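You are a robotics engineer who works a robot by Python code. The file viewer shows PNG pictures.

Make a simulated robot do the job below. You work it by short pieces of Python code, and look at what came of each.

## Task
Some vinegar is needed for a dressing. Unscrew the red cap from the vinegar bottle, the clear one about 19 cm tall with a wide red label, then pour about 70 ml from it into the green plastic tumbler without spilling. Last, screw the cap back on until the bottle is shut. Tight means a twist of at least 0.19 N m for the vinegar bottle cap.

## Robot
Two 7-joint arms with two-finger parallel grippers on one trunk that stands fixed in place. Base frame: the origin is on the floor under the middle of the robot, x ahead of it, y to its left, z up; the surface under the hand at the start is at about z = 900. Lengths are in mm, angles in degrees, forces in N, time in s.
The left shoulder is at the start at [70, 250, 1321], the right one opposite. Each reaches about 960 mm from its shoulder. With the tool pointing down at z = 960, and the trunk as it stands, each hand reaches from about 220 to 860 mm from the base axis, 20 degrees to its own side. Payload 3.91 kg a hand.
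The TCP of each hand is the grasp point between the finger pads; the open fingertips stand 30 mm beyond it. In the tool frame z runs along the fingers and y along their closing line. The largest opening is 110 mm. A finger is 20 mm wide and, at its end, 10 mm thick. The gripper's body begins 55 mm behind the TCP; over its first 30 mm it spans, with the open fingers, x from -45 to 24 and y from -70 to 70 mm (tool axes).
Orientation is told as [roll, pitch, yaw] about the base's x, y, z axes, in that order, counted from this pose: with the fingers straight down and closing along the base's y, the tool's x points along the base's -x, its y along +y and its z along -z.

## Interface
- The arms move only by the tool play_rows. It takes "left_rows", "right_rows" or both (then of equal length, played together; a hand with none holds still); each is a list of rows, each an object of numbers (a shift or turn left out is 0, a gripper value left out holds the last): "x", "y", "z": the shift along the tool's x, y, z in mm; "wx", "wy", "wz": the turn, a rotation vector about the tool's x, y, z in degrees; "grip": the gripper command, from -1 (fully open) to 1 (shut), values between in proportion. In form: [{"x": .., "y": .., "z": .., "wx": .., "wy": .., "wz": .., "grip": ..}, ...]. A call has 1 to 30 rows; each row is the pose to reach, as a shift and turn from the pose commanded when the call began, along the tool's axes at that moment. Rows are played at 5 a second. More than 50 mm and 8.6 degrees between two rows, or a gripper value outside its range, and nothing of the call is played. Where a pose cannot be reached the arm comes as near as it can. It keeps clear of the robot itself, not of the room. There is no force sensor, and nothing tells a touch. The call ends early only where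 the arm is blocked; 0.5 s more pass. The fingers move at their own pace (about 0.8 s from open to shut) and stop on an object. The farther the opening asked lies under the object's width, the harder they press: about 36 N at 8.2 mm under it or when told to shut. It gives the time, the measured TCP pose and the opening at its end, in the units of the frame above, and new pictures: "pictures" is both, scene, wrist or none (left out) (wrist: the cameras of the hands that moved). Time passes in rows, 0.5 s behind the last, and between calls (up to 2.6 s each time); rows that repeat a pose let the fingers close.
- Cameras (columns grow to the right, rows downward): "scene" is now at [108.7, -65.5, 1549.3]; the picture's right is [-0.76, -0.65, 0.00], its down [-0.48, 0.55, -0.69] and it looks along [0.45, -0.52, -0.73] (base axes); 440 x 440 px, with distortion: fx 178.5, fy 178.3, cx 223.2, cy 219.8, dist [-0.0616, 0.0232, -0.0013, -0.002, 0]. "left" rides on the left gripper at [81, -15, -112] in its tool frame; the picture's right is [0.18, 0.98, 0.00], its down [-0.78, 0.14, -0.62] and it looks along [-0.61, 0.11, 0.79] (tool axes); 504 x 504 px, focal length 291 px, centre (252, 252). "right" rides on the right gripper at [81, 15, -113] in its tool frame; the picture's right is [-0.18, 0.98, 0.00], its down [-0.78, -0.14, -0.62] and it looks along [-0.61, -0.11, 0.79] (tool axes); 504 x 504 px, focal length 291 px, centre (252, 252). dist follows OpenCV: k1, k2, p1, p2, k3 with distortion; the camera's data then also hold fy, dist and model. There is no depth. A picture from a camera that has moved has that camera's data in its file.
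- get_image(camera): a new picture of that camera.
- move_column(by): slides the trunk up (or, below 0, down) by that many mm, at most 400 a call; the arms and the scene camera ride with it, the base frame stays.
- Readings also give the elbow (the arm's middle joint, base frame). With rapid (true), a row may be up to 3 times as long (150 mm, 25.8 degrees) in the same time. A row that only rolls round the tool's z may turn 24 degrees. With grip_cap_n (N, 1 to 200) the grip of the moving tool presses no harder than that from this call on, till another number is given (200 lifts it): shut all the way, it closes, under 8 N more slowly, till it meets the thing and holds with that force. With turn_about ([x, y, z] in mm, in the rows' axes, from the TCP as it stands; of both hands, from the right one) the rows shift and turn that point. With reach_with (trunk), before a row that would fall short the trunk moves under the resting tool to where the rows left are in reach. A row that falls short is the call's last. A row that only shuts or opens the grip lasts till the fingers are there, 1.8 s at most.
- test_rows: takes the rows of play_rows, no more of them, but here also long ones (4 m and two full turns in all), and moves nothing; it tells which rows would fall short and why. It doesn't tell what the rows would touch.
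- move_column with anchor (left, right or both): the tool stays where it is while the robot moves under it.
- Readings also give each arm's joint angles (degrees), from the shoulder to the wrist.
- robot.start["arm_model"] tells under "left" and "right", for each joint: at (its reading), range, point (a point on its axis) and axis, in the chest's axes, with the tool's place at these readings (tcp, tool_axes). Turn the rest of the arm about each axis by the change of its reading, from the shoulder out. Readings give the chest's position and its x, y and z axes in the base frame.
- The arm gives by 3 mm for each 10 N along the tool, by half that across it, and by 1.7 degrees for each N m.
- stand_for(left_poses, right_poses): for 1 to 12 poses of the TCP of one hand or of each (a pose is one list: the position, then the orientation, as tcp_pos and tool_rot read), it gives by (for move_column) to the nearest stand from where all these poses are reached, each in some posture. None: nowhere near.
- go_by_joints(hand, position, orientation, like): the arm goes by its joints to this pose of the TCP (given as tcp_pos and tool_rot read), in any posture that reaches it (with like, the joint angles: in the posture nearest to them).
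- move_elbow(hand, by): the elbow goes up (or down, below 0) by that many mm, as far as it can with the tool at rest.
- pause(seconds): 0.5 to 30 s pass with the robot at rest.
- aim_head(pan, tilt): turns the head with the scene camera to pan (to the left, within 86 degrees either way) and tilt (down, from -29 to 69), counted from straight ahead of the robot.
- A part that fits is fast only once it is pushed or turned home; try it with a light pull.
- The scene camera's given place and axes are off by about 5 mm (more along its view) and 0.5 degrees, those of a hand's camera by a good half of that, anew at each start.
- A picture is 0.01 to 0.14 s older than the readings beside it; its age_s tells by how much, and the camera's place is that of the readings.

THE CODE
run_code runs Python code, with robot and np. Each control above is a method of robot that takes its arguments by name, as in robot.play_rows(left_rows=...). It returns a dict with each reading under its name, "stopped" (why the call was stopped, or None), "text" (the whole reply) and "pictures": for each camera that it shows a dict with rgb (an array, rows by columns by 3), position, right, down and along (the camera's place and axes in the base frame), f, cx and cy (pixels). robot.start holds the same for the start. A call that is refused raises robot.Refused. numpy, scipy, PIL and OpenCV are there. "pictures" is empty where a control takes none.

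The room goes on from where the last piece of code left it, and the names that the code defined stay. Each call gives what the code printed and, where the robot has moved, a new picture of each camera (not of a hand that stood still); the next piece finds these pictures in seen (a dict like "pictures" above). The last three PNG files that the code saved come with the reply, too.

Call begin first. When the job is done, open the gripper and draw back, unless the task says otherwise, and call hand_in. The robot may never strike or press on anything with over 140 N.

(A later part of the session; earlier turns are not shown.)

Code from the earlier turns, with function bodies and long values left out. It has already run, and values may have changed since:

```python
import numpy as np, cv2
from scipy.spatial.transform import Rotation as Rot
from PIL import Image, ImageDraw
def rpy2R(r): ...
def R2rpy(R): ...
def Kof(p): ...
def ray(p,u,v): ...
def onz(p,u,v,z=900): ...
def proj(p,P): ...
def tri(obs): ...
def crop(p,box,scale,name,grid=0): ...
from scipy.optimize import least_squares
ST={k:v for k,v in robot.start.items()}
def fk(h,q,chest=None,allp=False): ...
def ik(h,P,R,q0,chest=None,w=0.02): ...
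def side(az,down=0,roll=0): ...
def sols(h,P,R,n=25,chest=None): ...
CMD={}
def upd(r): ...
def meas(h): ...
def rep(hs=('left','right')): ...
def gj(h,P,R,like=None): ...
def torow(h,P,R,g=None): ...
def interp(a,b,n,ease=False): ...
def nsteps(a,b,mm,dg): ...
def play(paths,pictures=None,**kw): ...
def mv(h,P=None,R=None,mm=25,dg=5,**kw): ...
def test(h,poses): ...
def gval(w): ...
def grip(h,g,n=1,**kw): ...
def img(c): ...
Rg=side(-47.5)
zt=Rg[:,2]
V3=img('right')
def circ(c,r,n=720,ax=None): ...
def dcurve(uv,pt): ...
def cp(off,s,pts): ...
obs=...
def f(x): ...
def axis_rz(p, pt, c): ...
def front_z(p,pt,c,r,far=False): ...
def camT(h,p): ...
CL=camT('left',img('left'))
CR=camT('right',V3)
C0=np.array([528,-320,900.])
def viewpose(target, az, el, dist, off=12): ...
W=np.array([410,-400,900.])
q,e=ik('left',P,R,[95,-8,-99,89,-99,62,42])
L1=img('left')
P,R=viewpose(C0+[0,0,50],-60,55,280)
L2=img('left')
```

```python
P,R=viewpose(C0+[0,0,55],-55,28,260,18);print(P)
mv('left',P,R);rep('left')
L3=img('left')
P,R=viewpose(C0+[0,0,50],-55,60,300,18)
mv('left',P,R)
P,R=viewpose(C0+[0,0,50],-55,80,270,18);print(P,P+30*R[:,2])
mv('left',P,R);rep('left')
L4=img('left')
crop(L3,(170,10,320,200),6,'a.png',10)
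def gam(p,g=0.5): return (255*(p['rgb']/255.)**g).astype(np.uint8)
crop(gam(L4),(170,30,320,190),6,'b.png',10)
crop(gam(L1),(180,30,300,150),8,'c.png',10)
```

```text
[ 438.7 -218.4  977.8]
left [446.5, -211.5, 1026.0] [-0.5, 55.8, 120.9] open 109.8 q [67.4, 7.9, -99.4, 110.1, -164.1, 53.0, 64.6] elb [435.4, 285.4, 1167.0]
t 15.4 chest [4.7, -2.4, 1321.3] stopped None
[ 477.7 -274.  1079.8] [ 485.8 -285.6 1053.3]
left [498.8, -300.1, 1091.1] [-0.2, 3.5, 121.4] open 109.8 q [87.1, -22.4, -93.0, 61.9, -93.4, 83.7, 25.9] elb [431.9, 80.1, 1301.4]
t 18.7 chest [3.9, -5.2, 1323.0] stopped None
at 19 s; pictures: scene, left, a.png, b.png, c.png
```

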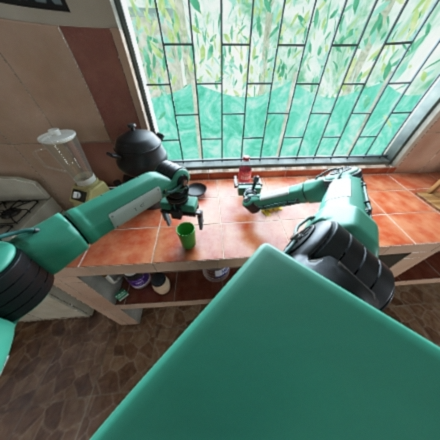

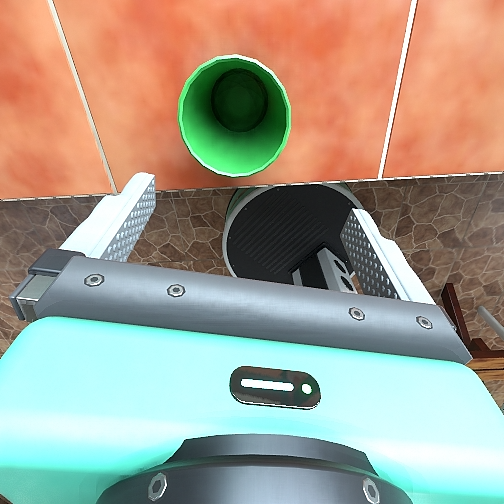

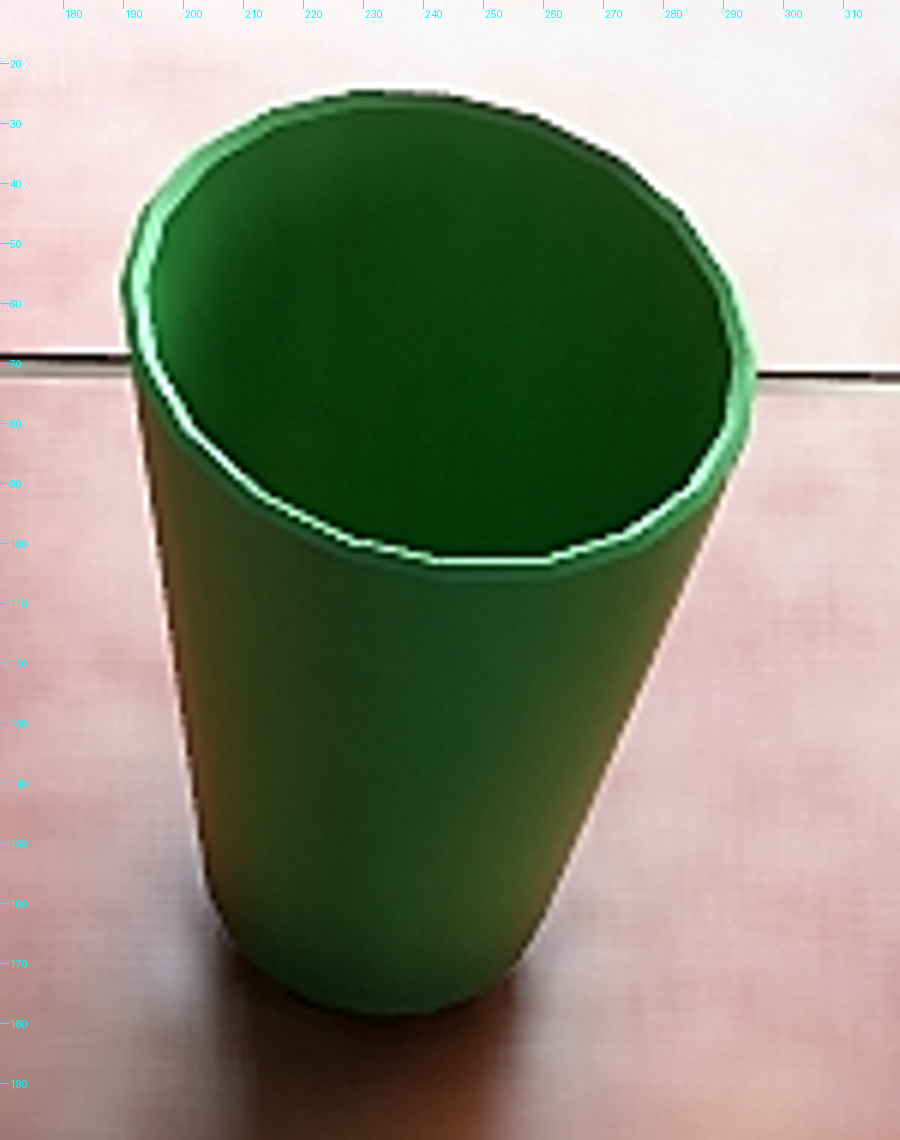

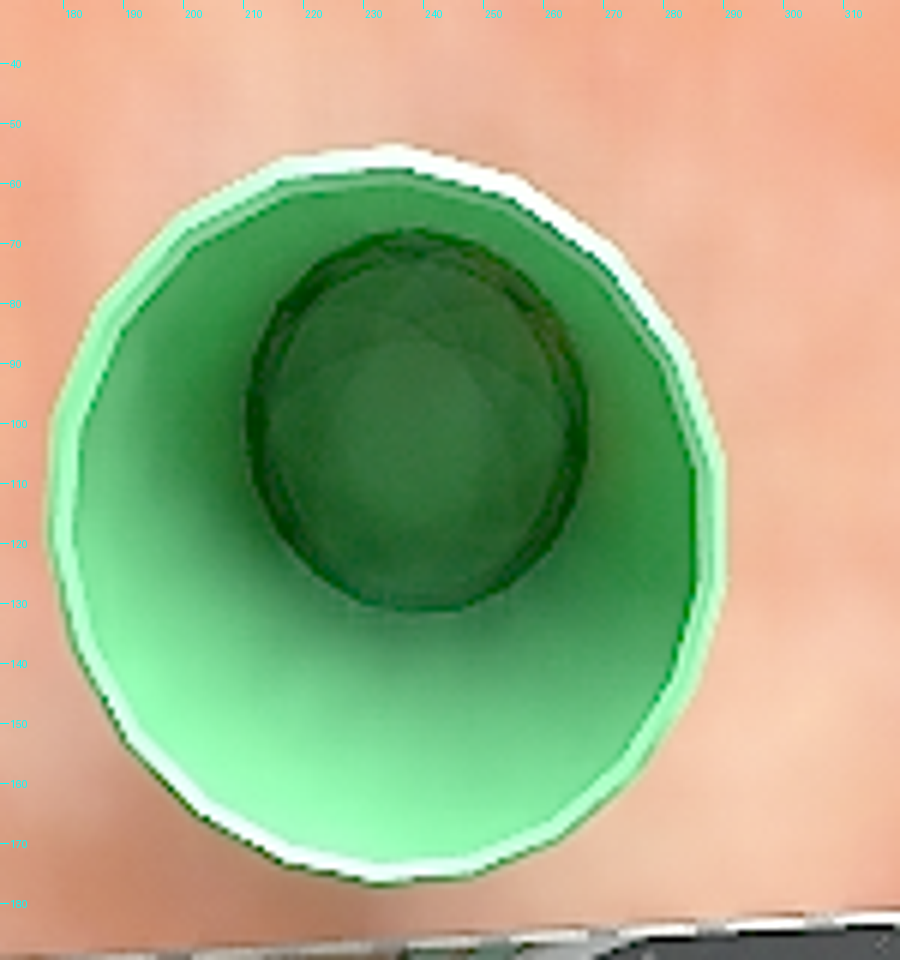

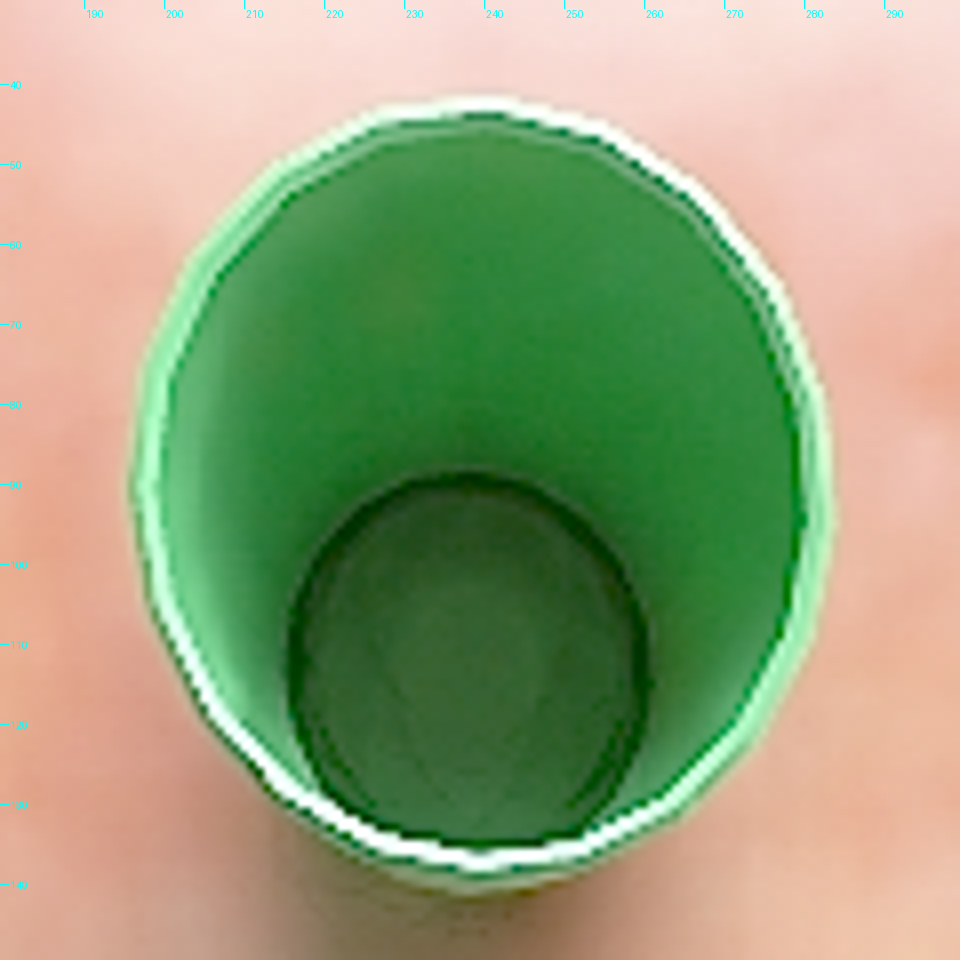

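```python
print(ST['text'])
CMD['left']=meas('left')
def dev(h):
    P,R=meas(h);return P-CMD[h][0],np.degrees(Rot.from_matrix(R@CMD[h][1].T).as_rotvec())
KNOWN=('clock','left_','right_','trunk travel','chest ','head pan')
def play(paths,pictures=None,tol=(7,3.5),**kw):
    n=len(next(iter(paths.values())));r=None
    for i in range(0,n,30):
        a={h+'_rows':[torow(h,*p) for p in ps[i:i+30]] for h,ps in paths.items()}
        if pictures and i+30>=n: a['pictures']=pictures
        r=upd(robot.play_rows(**a,**kw))
        for h,ps in paths.items():
            l=ps[i:i+30][-1];CMD[h]=(np.array(l[0],float),l[1].copy())
        extra=[l for l in r['text'].split('\n') if l.strip() and not l.startswith(KNOWN)]
        if extra: print('NOTE',extra)
        bad=any(np.linalg.norm(dev(h)[0])>tol[0] or np.linalg.norm(dev(h)[1])>tol[1] for h in paths)
        if r['stopped'] or bad:
            print('STOPPED/OFF',r['stopped'],[dev(h) for h in paths],r['text'])
            for h in paths: CMD[h]=meas(h)
            raise RuntimeError('stopped')
    return r
def edgepts(p,c,r,kind,n=60,half=3.0,arc=None):
    # subpixel edge points near projected circle
    from scipy.ndimage import map_coordinates
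    uv=proj(p,circ(c,r,n));cen=proj(p,c)[0];out=[]
    im=p['rgb'].astype(float)
    ch={'gr':im[...,0]-im[...,1],'lum':np.sqrt(im[...,1])}[kind]
    for i in range(n):
        t=uv[(i+1)%n]-uv[i-1];nn=np.array([t[1],-t[0]]);nn/=np.linalg.norm(nn)
        if nn@(uv[i]-cen)<0: nn=-nn
        s=np.arange(-half,half+.01,.1);xy=uv[i]+s[:,None]*nn
        v=map_coordinates(ch,[xy[:,1],xy[:,0]],order=3);g=np.gradient(v);j=g.argmax()
        out.append(xy[j])
    return np.array(out)
cobs={'rim':[(L3,cp((170,10),6,[(121,285),(757,375),(400,89),(490,583),(200,150),(680,208),(185,440),(700,500)])),
 (L4,cp((170,30),6,[(47,490),(728,520),(385,145),(390,886),(140,255),(655,300),(160,780),(640,770)])),
 (L1,cp((180,30),8,[(131,480),(836,500),(470,96),(480,884),(230,205),(735,235),(230,750),(720,785)]))],
 'rimin':[(L4,cp((170,30),6,[(75,490),(699,520),(385,170),(390,860)])),(L1,cp((180,30),8,[(160,480),(806,500),(470,115),(480,851)])),(L3,cp((170,10),6,[(150,290),(730,372),(400,108),(490,556)]))],
 'botin':[(L4,cp((170,30),6,[(245,415),(589,415),(412,228),(420,613),(290,290),(540,285),(295,555),(540,555)])),(L1,cp((180,30),8,[(287,660),(651,665),(468,470),(335,530),(595,525),(325,785),(620,780)]))],
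 'botin2':[(L4,cp((170,30),6,[(265,415),(566,415),(412,262),(305,310),(520,305)])),(L1,cp((180,30),8,[(307,660),(631,665),(468,495),(350,550),(580,545),(350,785),(595,780)]))]}
def f(x):
    o=[]
    for i,k in enumerate(cobs):
        for p,pts in cobs[k]:
            uv=proj(p,circ([x[0],x[1],x[2+2*i]],x[3+2*i]))
            o+=[dcurve(uv,q) for q in pts]
    return np.array(o)
r=least_squares(f,[528,-320,1005,38,1005,36,905,27,905,25],diff_step=1e-4);print(r.x,r.fun)
cx=r.x[:2]
for pt in cp((170,10),6,[(135,400),(170,640),(203,870),(735,480),(635,710),(535,935)]): print(np.array(axis_rz(L3,pt,cx)))
for rr in (25,26,27,28): print(rr,front_z(L3,cp((170,10),6,[(385,1016)])[0],cx,rr))
# counter height from tile joints
print(tri([(L1,360,176),(L4,381,178),(L2,381,202)]))
print(tri([(L1,89.5,16),(L2,74.5,41)]))
```

```text
clock: 18.7
left_tcp_pos: [498.8, -300.1, 1091.1]
left_tool_rot: [-0.2, 3.5, 121.4]
left_opening: 109.8
left_joint angles: [87.1, -22.4, -93.0, 61.9, -93.4, 83.7, 25.9]
left_elbow: [431.9, 80.1, 1301.4]
right_tcp_pos: [539.5, -756.2, 1009.7]
right_tool_rot: [23.2, 89.9, 155.6]
right_opening: 110.0
right_joint angles: [21.2, 78.8, -58.5, 87.7, -32.8, -64.0, -48.3]
right_elbow: [110.8, -638.7, 1237.1]
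left joints allow a turn about the tool's z of: [190.0, -150.0]
trunk travel left (down, up): [-756.0, 184.0]
chest position: [3.9, -5.2, 1323.0]
chest axes: [[1.0, 0.0001, -0.0032], [-0.0001, 1.0, 0.0036], [0.0032, -0.0036, 1.0]]
head pan, tilt: [-49.1, 46.5]
[ 532.  -320.5 1005.    36.5 1005.    33.8  906.2   26.4  907.3   23. ] [ 1.  -1.5 -0.  -0.3  1.3 -0.8  1.9 -0.4 -1.   1.  -0.7  0.  -0.8  0.9 -0.2  1.2  0.1 -0.8  0.4 -1.5  0.2  1.  -0.2 -1.1 -0.6  1.7 -2.1  0.8  0.5 -0.1 -1.
 -0.7  1.8 -0.7  0.5  0.8 -0.7  0.5  0.  -0.2 -0.2 -0.  -0.8  0.6  0.3 -0.3  0.5  0.5 -0.1  0.1 -0.2 -1.   0.6  0.9 -0.4  0.4 -0.1 -0.6  0.5  0.5 -0.  -0.5
 -0.7]
[ 34.9 993. ]
[ 32.1 954.1]
[ 28.3 900.9]
[ 37.9 998.7]
[ 34.7 957.2]
[ 29.8 898.1]
25 896.9214489444528
26 898.593020697884
27 900.2608078102174
28 901.9252374447841
(array([ 365.8, -365.1,  898.3]), [array([0.3, 0. ]), array([0.2, 0.2]), array([-0.7, -0.1])])
(array([ 708.8, -293.5,  905. ]), [array([0.2, 0.1]), array([-0.4, -0.1])])
at 19 s; pictures: none, as the robot has not moved
```

```python
C0=np.array([532,-320.5,900.])
mv('left',[500,-120,1300],rpy2R([0,0,110]));rep('left')
def toolcam(h,p,C=None):
    c=C or {'left':CL,'right':CR}[h]
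    q=dict(p);q['position']=c[0];q['right'],q['down'],q['along']=c[1].T;return q
for h,p in(('left',L4),('right',V3)):
    t=toolcam(h,p)
    print(h,proj(t,[[10,-55,30],[10,55,30],[-10,-55,30],[-10,55,30],[10,-55,0],[10,55,0]]))
a=crop(V3,(120,190,190,260),7,None,10);b=crop(V3,(340,160,410,230),7,None,10)
c=crop(L4,(110,160,180,230),7,None,10);d=crop(L4,(320,190,390,260),7,None,10)
def tile(ims,cols,name):
    w=max(i.width for i in ims);h=max(i.height for i in ims);rows=(len(ims)+cols-1)//cols
    o=Image.new('RGB',(w*cols,h*rows))
    for k,i in enumerate(ims): o.paste(i,(k%cols*w,k//cols*h))
    o.save(name)
tile([a,b,c,d],2,'a.png')
```

```text
NOTE ["left joints allow a turn about the tool's z of: [190.0, -190.0]"]
left [500.8, -118.4, 1300.0] [-0.2, 0.6, 110.0] open 109.8 q [104.6, 2.5, -81.3, 87.4, -76.2, 99.1, 17.0] elb [456.9, 248.2, 1422.8]
t 21.6 chest [5.4, -2.5, 1320.6] stopped None
left [[150.6 179.3]
 [352.8 212.1]
 [151.8 212.6]
 [339.8 240.8]
 [131.6 208.4]
 [370.  244.3]]
right [[152.6 210.8]
 [351.6 177.7]
 [165.3 239.2]
 [350.6 210.7]
 [135.8 242. ]
 [369.9 205.8]]
at 22 s; pictures: scene, right, left, a.png
```

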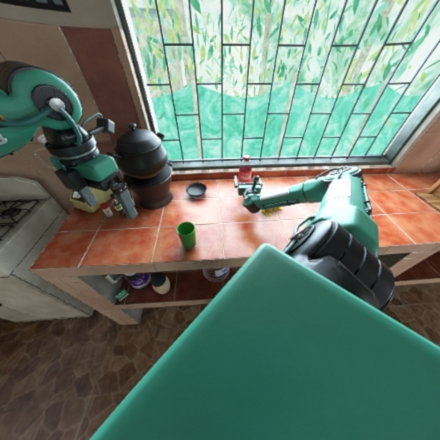

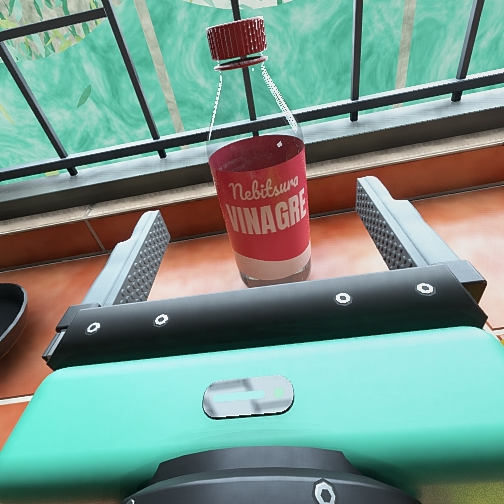

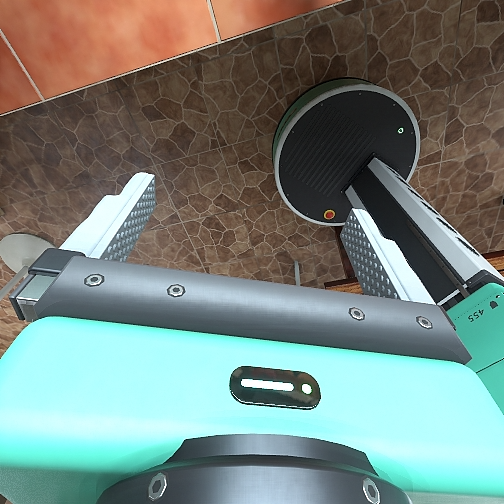

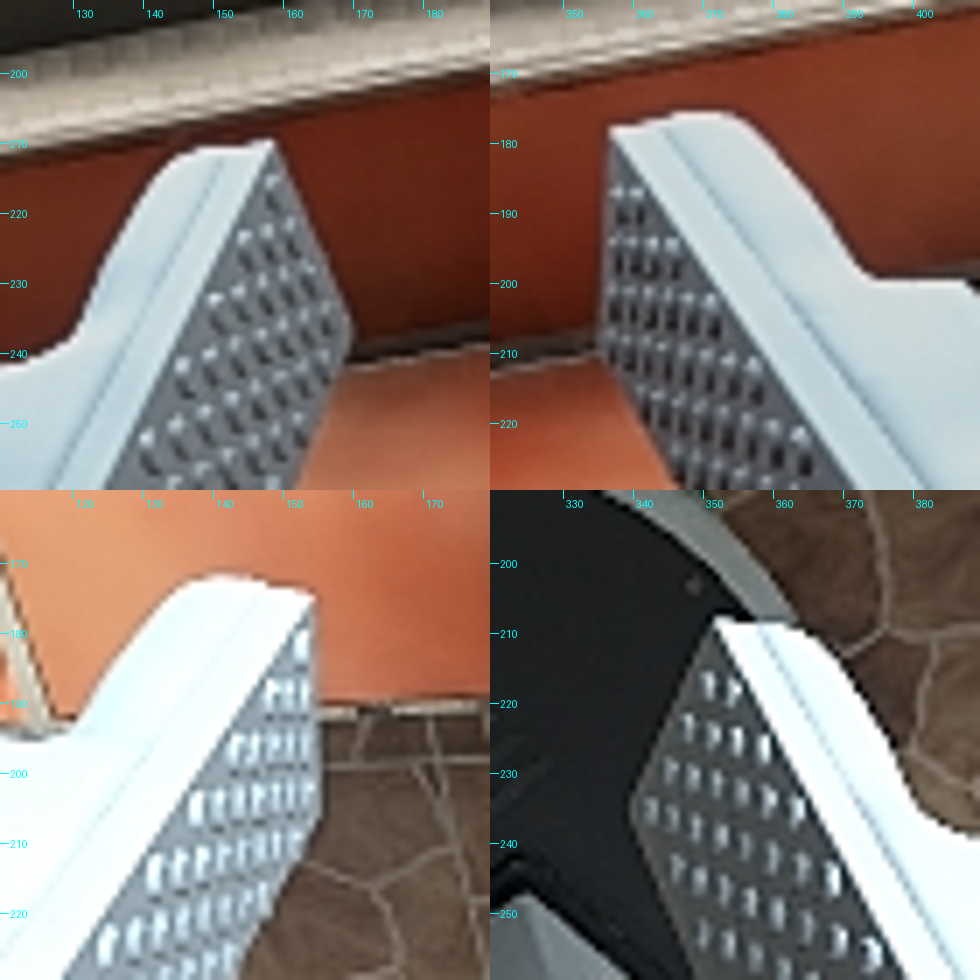

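```python
NOM={'left':(np.array([81,-15,-112.]),CL[1]),'right':(np.array([81,15,-113.]),CR[1])}
def adj(p,d):
    q=dict(p);A=np.stack([p['right'],p['down'],p['along']],1)
    q['position']=np.array(p['position'])+A@d[:3];A=A@Rot.from_rotvec(np.radians(d[3:6])).as_matrix()
    q['right'],q['down'],q['along']=A.T;return q
tips=np.array([[10,-55,30],[10,55,30],[-10,-55,30],[-10,55,30.]])
tobs={'right':np.array([(158.7,209.3),(356.5,177.6),(170,237.5),(355,209.5)]),'left':np.array([(154.3,174.5),(351.5,207.5),(155.5,206.5),(339.5,235)])}
def numjac_ls(f,x0,step=0.05):
    x0=np.array(x0,float)
    def J(x):
        return np.stack([(f(x+step*e)-f(x-step*e))/(2*step) for e in np.eye(len(x))],1)
    return least_squares(f,x0,jac=J,max_nfev=30)
def mk(h,obs,p0):
    def f(x):
        d=x[:6];o=list(d[:3]/3)+list(d[3:]/0.3)
        o+=list((proj(adj(toolcam(h,p0,NOM[h]),d),tips)-tobs[h]).ravel()/0.6)
        y=x[6:]
        for i,k in enumerate(obs):
            for p,pts in obs[k]:
                uv=proj(adj(p,d),circ([y[0],y[1],y[2+2*i]],y[3+2*i]))
                o+=[dcurve(uv,q)/0.8 for q in pts]
        return np.array(o)
    return f
rl=numjac_ls(mk('left',cobs,L4),[0]*6+[532,-320,1005,36.5,1005,34,906,26,907,23])
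rr=numjac_ls(mk('right',obs,V3),[0]*6+[606,-834,1094,17.5,1018,35])
np.set_printoptions(precision=2)
print(rl.x,rl.fun,rr.x,rr.fun,sep='\n');np.set_printoptions(precision=1)
DC={'left':rl.x[:6],'right':rr.x[:6]}
def fix(p,h): return adj(p,DC[h]) if h in DC else p
def im(h): return fix(img(h),h)
def tcam(h,p): return adj(toolcam(h,p,NOM[h]),DC[h])
print(tri([(fix(L1,'left'),360,176),(fix(L4,'left'),381,178),(fix(L2,'left'),381,202)]))
print(tri([(fix(L1,'left'),89.5,16),(fix(L2,'left'),74.5,41)]))
```

```text
[  -0.49    3.63   -2.94    0.32    0.02   -0.27  532.49 -319.25 1005.32   37.1  1005.42   34.38  906.14   26.88  908.59   23.37]
[-0.16  1.21 -0.98  1.05  0.07 -0.91  0.54 -1.07  0.34 -0.3  -0.22  0.54 -0.8   1.31  1.25 -1.72 -0.04 -0.83  1.76 -0.96  2.04 -0.49 -1.04  0.85 -0.09 -0.7
 -0.38  1.26 -0.63  0.69  0.13 -0.74  0.14 -1.42 -0.03  1.08  0.04 -0.9  -0.53  1.68 -1.83  0.22  0.59  0.02 -1.66 -0.41  2.24 -0.67  0.74  0.5  -0.87  0.7
 -0.41  0.24 -0.55 -0.24 -0.74  1.21  0.37 -0.03  0.08  0.18 -0.41  0.52  0.36 -1.09  0.88  0.69 -0.77  0.25 -0.15 -0.38  0.43  0.4   0.05 -0.27 -0.21]
[  -5.15    0.72   -2.03   -0.19    0.72   -0.02  604.67 -830.12 1095.23   17.3  1019.56   35.1 ]
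[-1.72  0.24 -0.68 -0.63  2.4  -0.07 -0.62  0.15  0.03 -0.83  0.69  0.46 -0.24  0.35  0.49 -0.97  0.62 -0.23 -0.42  1.18 -0.39  0.33  0.56 -0.81 -0.13  0.1
 -0.44  0.04  0.62  0.15 -0.82  1.29  0.22  0.16]
(array([ 364.8, -365.5,  897.8]), [array([0.5, 0.3]), array([0.2, 0. ]), array([-0.8, -0.2])])
(array([ 712.7, -291.6,  903.6]), [array([0.3, 0.1]), array([-0.4, -0.1])])
at 22 s; pictures: none, as the robot has not moved
```

```python
KNOWN=KNOWN+('left joints','right joints')
B0=np.array([604.7,-830.5,900.])
mv('right',B0-zt*50+[0,0,107],Rg,mm=15)
mv('right',B0+[0,0,107],Rg,mm=10);rep('right');print(dev('right'))
G0=im('right')
def overlay(p,curves,name=None,box=None,s=2,col='cyan',base=None):
    box=box or (0,0,p['rgb'].shape[1],p['rgb'].shape[0])
    I=crop(p if base is None else base,box,s,None,20 if s<4 else 10);d=ImageDraw.Draw(I)
    for c in curves:
        uv=(proj(p,c)-np.array(box[:2])+.5)*s
        for u,v in uv: d.ellipse([u-1,v-1,u+1,v+1],fill=col)
    if name: I.save(name)
    return I
overlay(G0,[circ(B0+[0,0,z],r_,60) for z,r_ in((195,17.3),(180,17.3),(175,17.3),(119.5,35))],'a.png')
```

```text
right [603.3, -831.0, 1007.6] [21.4, 89.9, 153.8] open 110.0 q [29.7, 69.4, -55.8, 64.9, -38.4, -47.2, -48.3] elb [159.4, -619.1, 1192.1]
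t 24.2 chest [5.8, -3.0, 1320.6] stopped None
(array([-1.4, -0.5,  0.6]), array([ 0. ,  0.1, -0.1]))
at 24 s; pictures: scene, right, a.png
```

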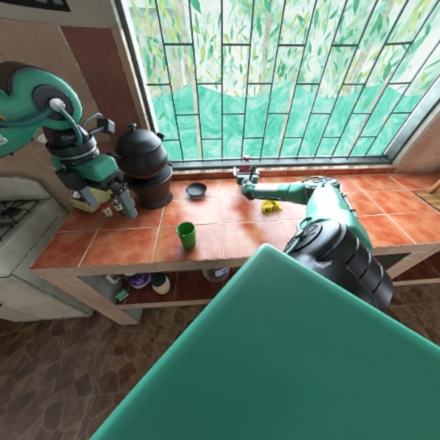

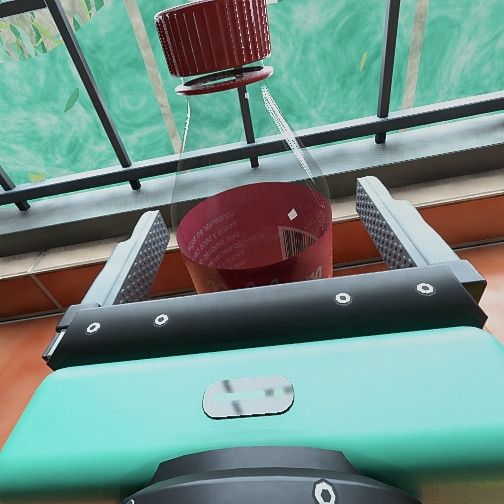

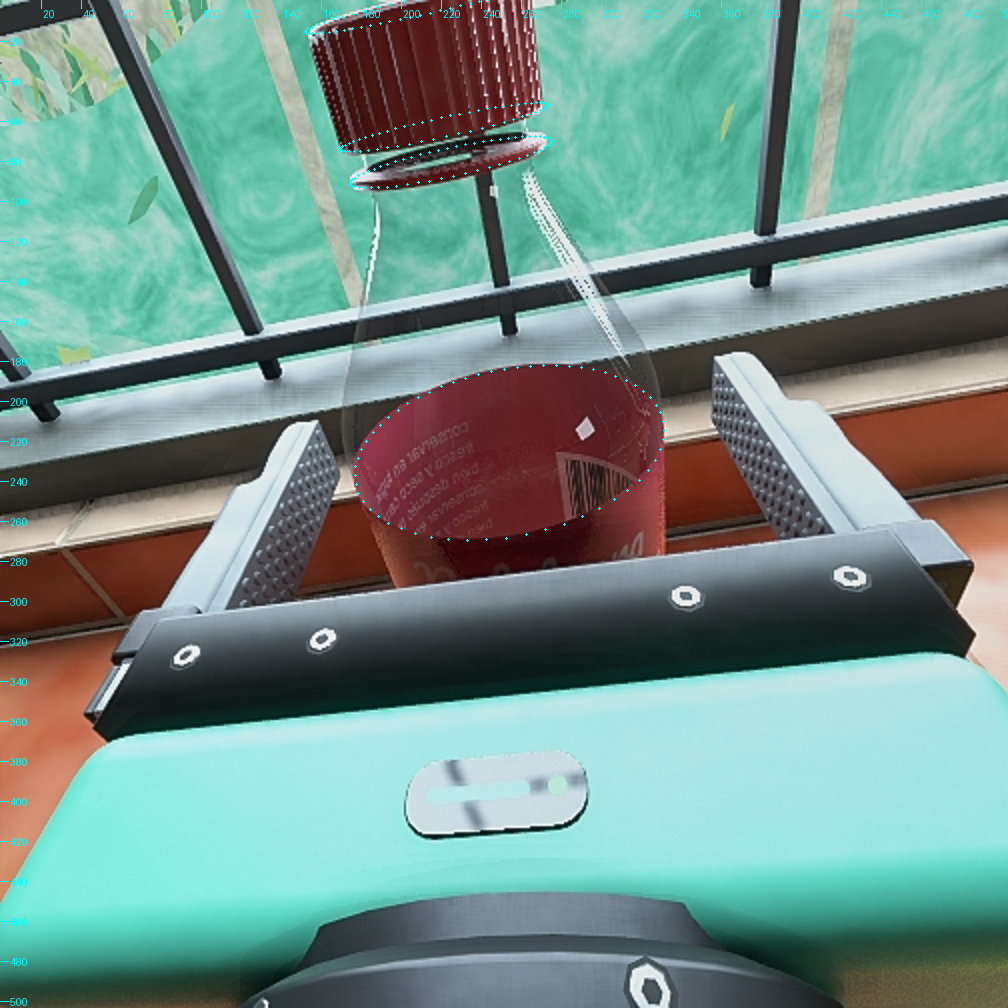

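```python
grip('right',gval(80));rep('right')
grip('right',1,3,grip_cap_n=12);rep('right')
grip('right',1,3,grip_cap_n=200);rep('right')
G1=im('right');GRASP=(CMD['right'][0].copy(),CMD['right'][1].copy());GRASPm=meas('right')
mv('right',CMD['right'][0]+[0,0,30],mm=8);rep('right');print(dev('right'))
G2=im('right')
tile([crop(G1,(130,0,370,300),3,None,20),crop(G2,(130,0,370,300),3,None,20)],2,'a.png')
```

```text
right [603.8, -831.3, 1007.8] [12.3, 89.8, 144.7] open 79.8 q [29.8, 69.4, -55.8, 64.8, -38.4, -47.0, -48.4] elb [159.4, -619.1, 1192.1]
t 25.0 chest [5.8, -3.0, 1320.6] stopped None
right [603.4, -831.0, 1007.8] [57.0, 89.8, -170.6] open 68.7 q [29.7, 69.5, -55.8, 65.0, -38.4, -47.2, -48.5] elb [159.4, -619.1, 1192.1]
t 26.6 chest [4.7, -2.8, 1321.0] stopped None
right [603.7, -830.9, 1007.8] [58.2, 89.6, -169.3] open 68.6 q [29.8, 69.5, -55.8, 65.0, -38.3, -47.1, -48.7] elb [159.4, -619.1, 1192.1]
t 27.3 chest [4.7, -2.8, 1321.0] stopped None
right [604.2, -830.0, 1036.8] [40.6, 89.7, 173.0] open 69.8 q [30.3, 72.5, -54.9, 69.1, -34.6, -47.3, -52.4] elb [150.7, -626.5, 1209.7]
t 28.4 chest [4.5, -2.7, 1321.0] stopped None
(array([-0.5,  0.5, -0.2]), array([ 0. ,  0.3, -0.1]))
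at 29 s; pictures: scene, right, a.png
```

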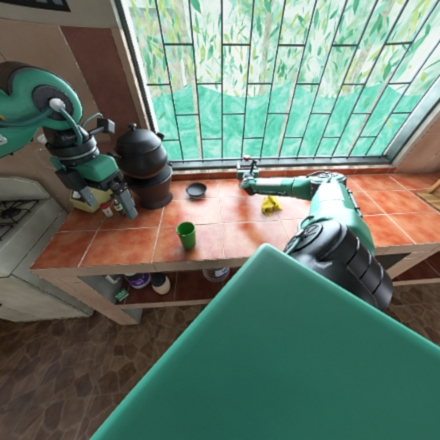

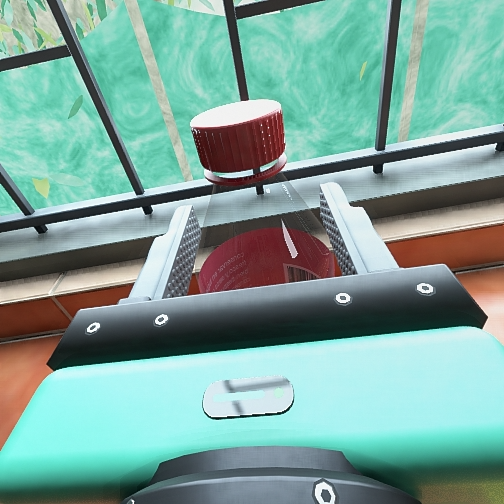

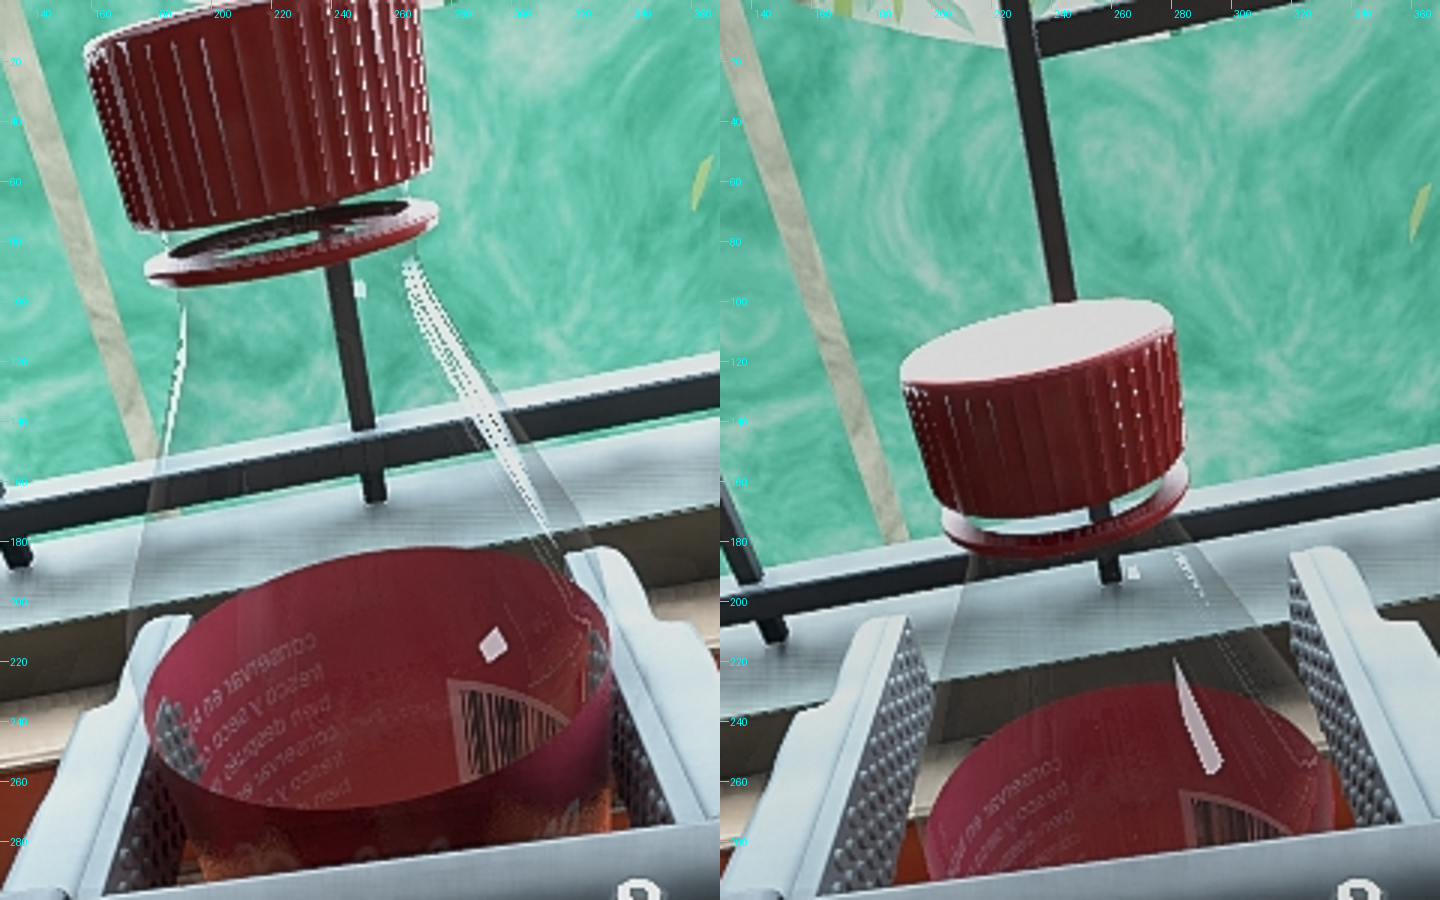

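```python
print(ST['text'])
r=upd(robot.pause(seconds=1));rep('right')
G3=im('right')
overlay(G3,[circ(B0+[0,0,z],r_,60) for z,r_ in((195,17.3),(180,17.3),(175,17.3),(119.5,35))],'a.png',(130,60,380,310),4)
```

```text
clock: 28.4
left_tcp_pos: [500.9, -118.8, 1299.5]
left_tool_rot: [-0.2, 0.5, 110.0]
left_opening: 109.8
left_joint angles: [104.6, 2.5, -81.3, 87.4, -76.2, 99.2, 17.0]
left_elbow: [456.9, 248.2, 1422.8]
right_tcp_pos: [604.2, -830.0, 1036.8]
right_tool_rot: [40.6, 89.7, 173.0]
right_opening: 69.8
right_joint angles: [30.3, 72.5, -54.9, 69.1, -34.6, -47.3, -52.4]
right_elbow: [150.7, -626.5, 1209.7]
right joints allow a turn about the tool's z of: [360.0, -130.0]
trunk travel left (down, up): [-756.0, 184.0]
chest position: [4.5, -2.7, 1321.0]
chest axes: [[1.0, 0.0, -0.0035], [0.0, 1.0, 0.0026], [0.0035, -0.0026, 1.0]]
head pan, tilt: [-49.1, 46.5]
right [604.7, -830.2, 1036.8] [30.1, 89.5, 162.4] open 68.2 q [30.4, 72.5, -54.9, 69.0, -34.4, -47.1, -52.6] elb [151.0, -624.5, 1209.5]
t 29.7 chest [4.5, -2.7, 1321.0] stopped None
at 30 s; pictures: scene, right, a.png
```

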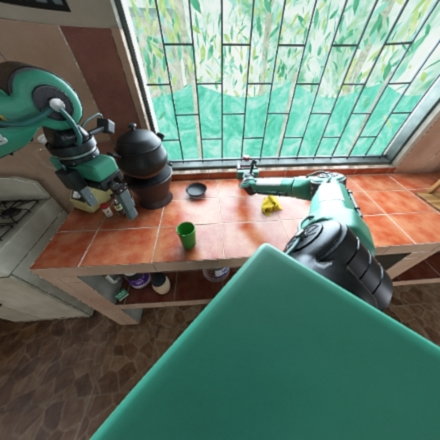

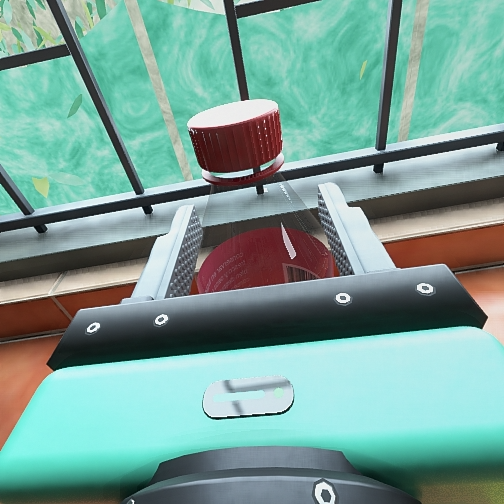

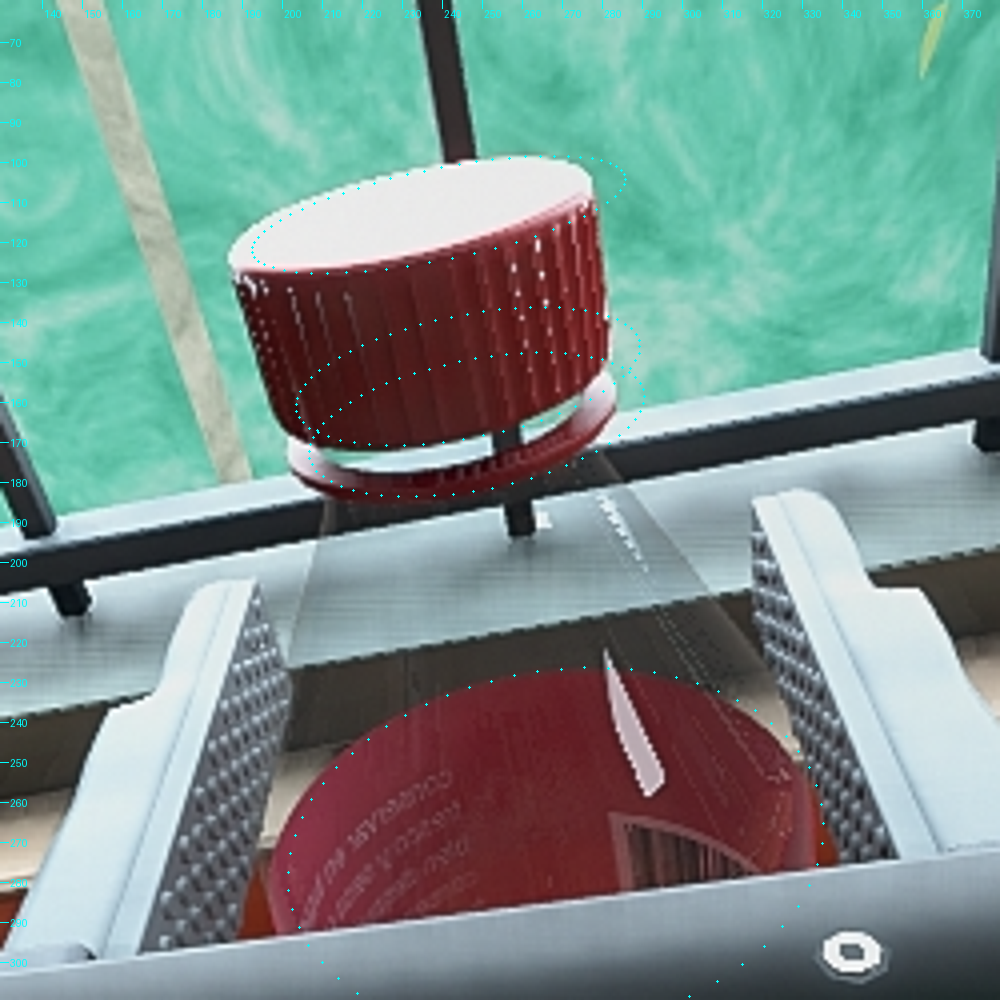

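```python
grip('right',gval(95),2);upd(robot.pause(seconds=0.5));rep('right')
mv('right',GRASP[0]+[0,0,-1],GRASP[1],mm=8);rep('right')
G0=im('right')
overlay(G0,[circ(B0+[0,0,z],r_,60) for z,r_ in((195,17.3),(180,17.3),(175,17.3),(119.5,35))],'a.png',(130,0,380,300),3)
```

```text
right [604.7, -829.9, 1036.6] [91.3, 89.7, -136.3] open 95.4 q [30.3, 72.3, -54.9, 68.9, -35.0, -47.4, -52.1] elb [150.9, -626.9, 1206.4]
t 31.0 chest [4.6, -2.7, 1321.0] stopped None
right [605.4, -829.5, 1004.3] [90.5, 89.7, -137.2] open 95.4 q [29.4, 69.2, -55.2, 64.8, -38.8, -47.2, -48.7] elb [159.6, -615.6, 1189.1]
t 32.5 chest [4.5, -2.6, 1321.0] stopped None
at 33 s; pictures: scene, right, a.png
```

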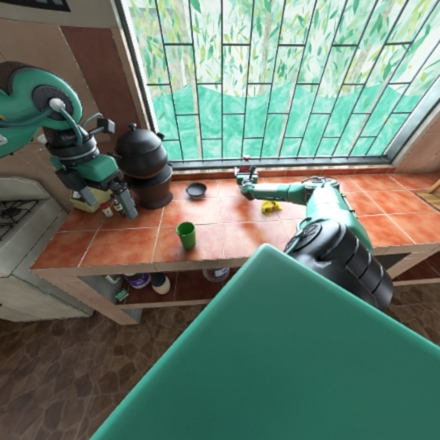

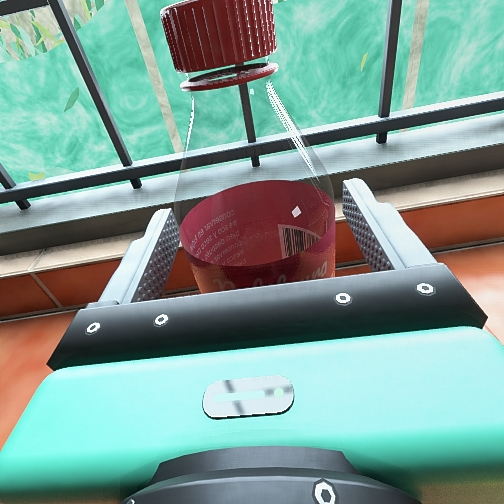

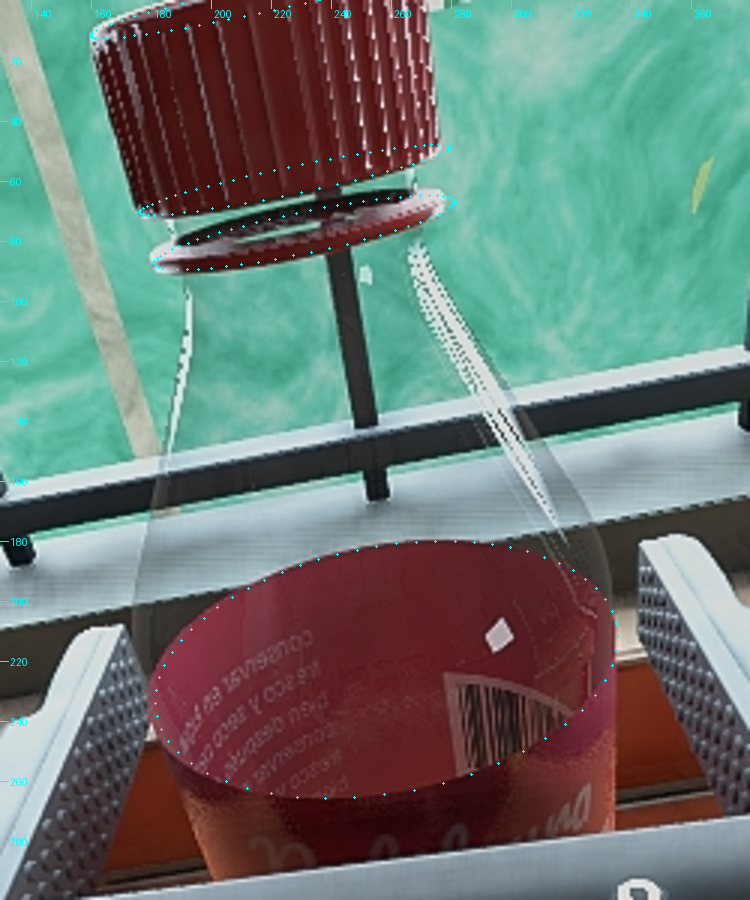

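```python
grip('right',1,1);print(ST['clock'],ST['right_opening'])
for i in range(4):
    upd(robot.pause(seconds=0.5));print(ST['clock'],ST['right_opening'])
G1=im('right');GRASP=(CMD['right'][0].copy(),CMD['right'][1].copy());GRASPm=meas('right');rep('right')
mv('right',CMD['right'][0]+[0,0,8],mm=3);rep('right');print(dev('right'))
G2=im('right')
tile([crop(G1,(130,0,370,300),3,None,20),crop(G2,(130,0,370,300),3,None,20)],2,'a.png')
```

```text
33.6 68.1
34.1 68.1
34.6 68.1
35.1 68.1
35.6 68.1
right [605.1, -829.1, 1005.2] [-48.4, 89.7, 84.0] open 68.1 q [29.4, 69.3, -55.0, 64.9, -38.4, -46.9, -48.5] elb [157.9, -617.0, 1193.8]
t 35.6 chest [5.2, -2.8, 1320.5] stopped None
right [604.4, -831.7, 1014.2] [24.3, 89.7, 156.7] open 68.1 q [29.5, 70.1, -54.9, 65.8, -37.6, -46.9, -49.6] elb [156.1, -620.3, 1194.0]
t 36.7 chest [4.3, -4.5, 1321.0] stopped None
(array([-0.3, -1.2,  0.2]), array([ 0.1,  0.3, -0.1]))
at 37 s; pictures: scene, right, a.png
```

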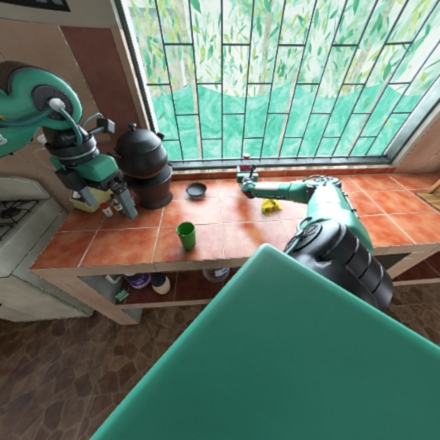

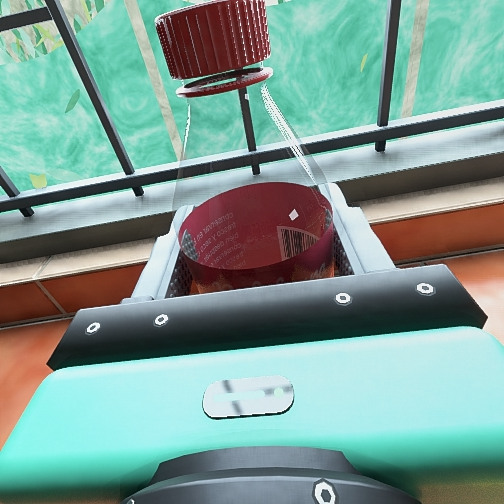

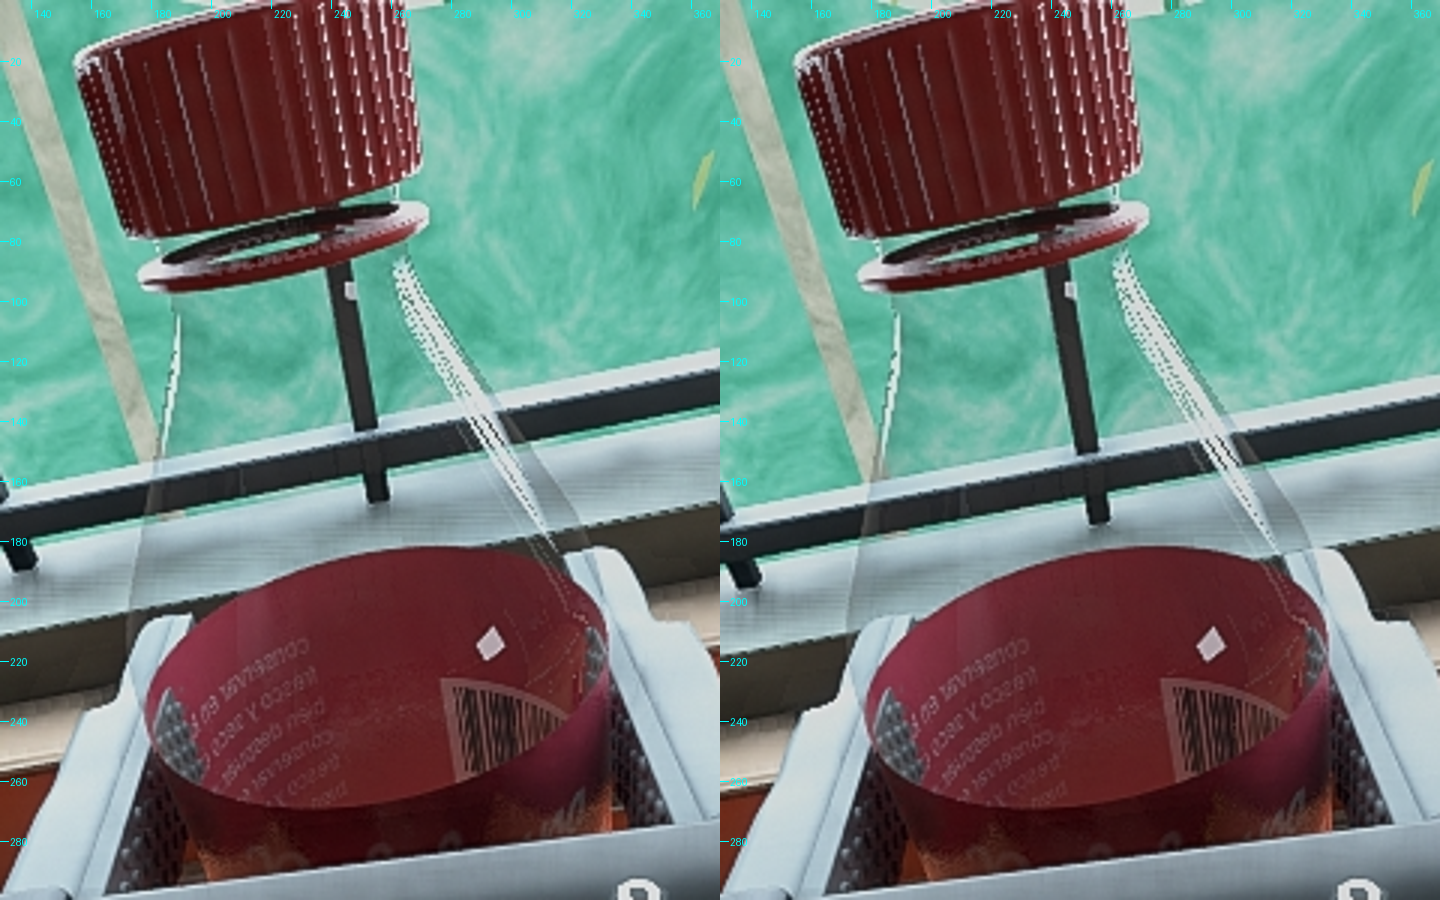

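```python
mv('right',CMD['right'][0]+[0,0,70],mm=15)
Pm=np.array([520,-560,1090.])
test('right',[(Pm,side(-20)),(Pm,side(-20,0,-45)),(Pm,side(-20,0,-90))])
mv('right',Pm,side(-20),mm=20,dg=3);rep('right')
H0=im('right')
TS={}
for a in(50,65,75,85):
    mv('right',Pm,side(-20,0,-a),dg=4);upd(robot.pause(seconds=1));TS[a]=(im('right'),meas('right'))
rep('right')
tile([crop(TS[a][0],(130,0,370,300),2.5,None,20) for a in TS],2,'a.png')
```

```text
every row is in reach
right [516.7, -559.4, 1090.3] [25.2, 89.6, -174.7] open 68.1 q [17.7, 90.9, -58.5, 119.0, -43.6, -62.3, -49.4] elb [82.5, -650.5, 1313.3]
t 41.8 chest [4.0, -4.0, 1321.1] stopped None
right [521.5, -559.4, 1090.1] [89.8, 5.0, -110.0] open 68.1 q [16.4, 90.5, -57.0, 118.7, -43.5, -62.3, -134.7] elb [84.7, -650.0, 1316.1]
t 52.5 chest [4.8, -2.5, 1322.2] stopped None
at 52 s; pictures: scene, right, a.png
```

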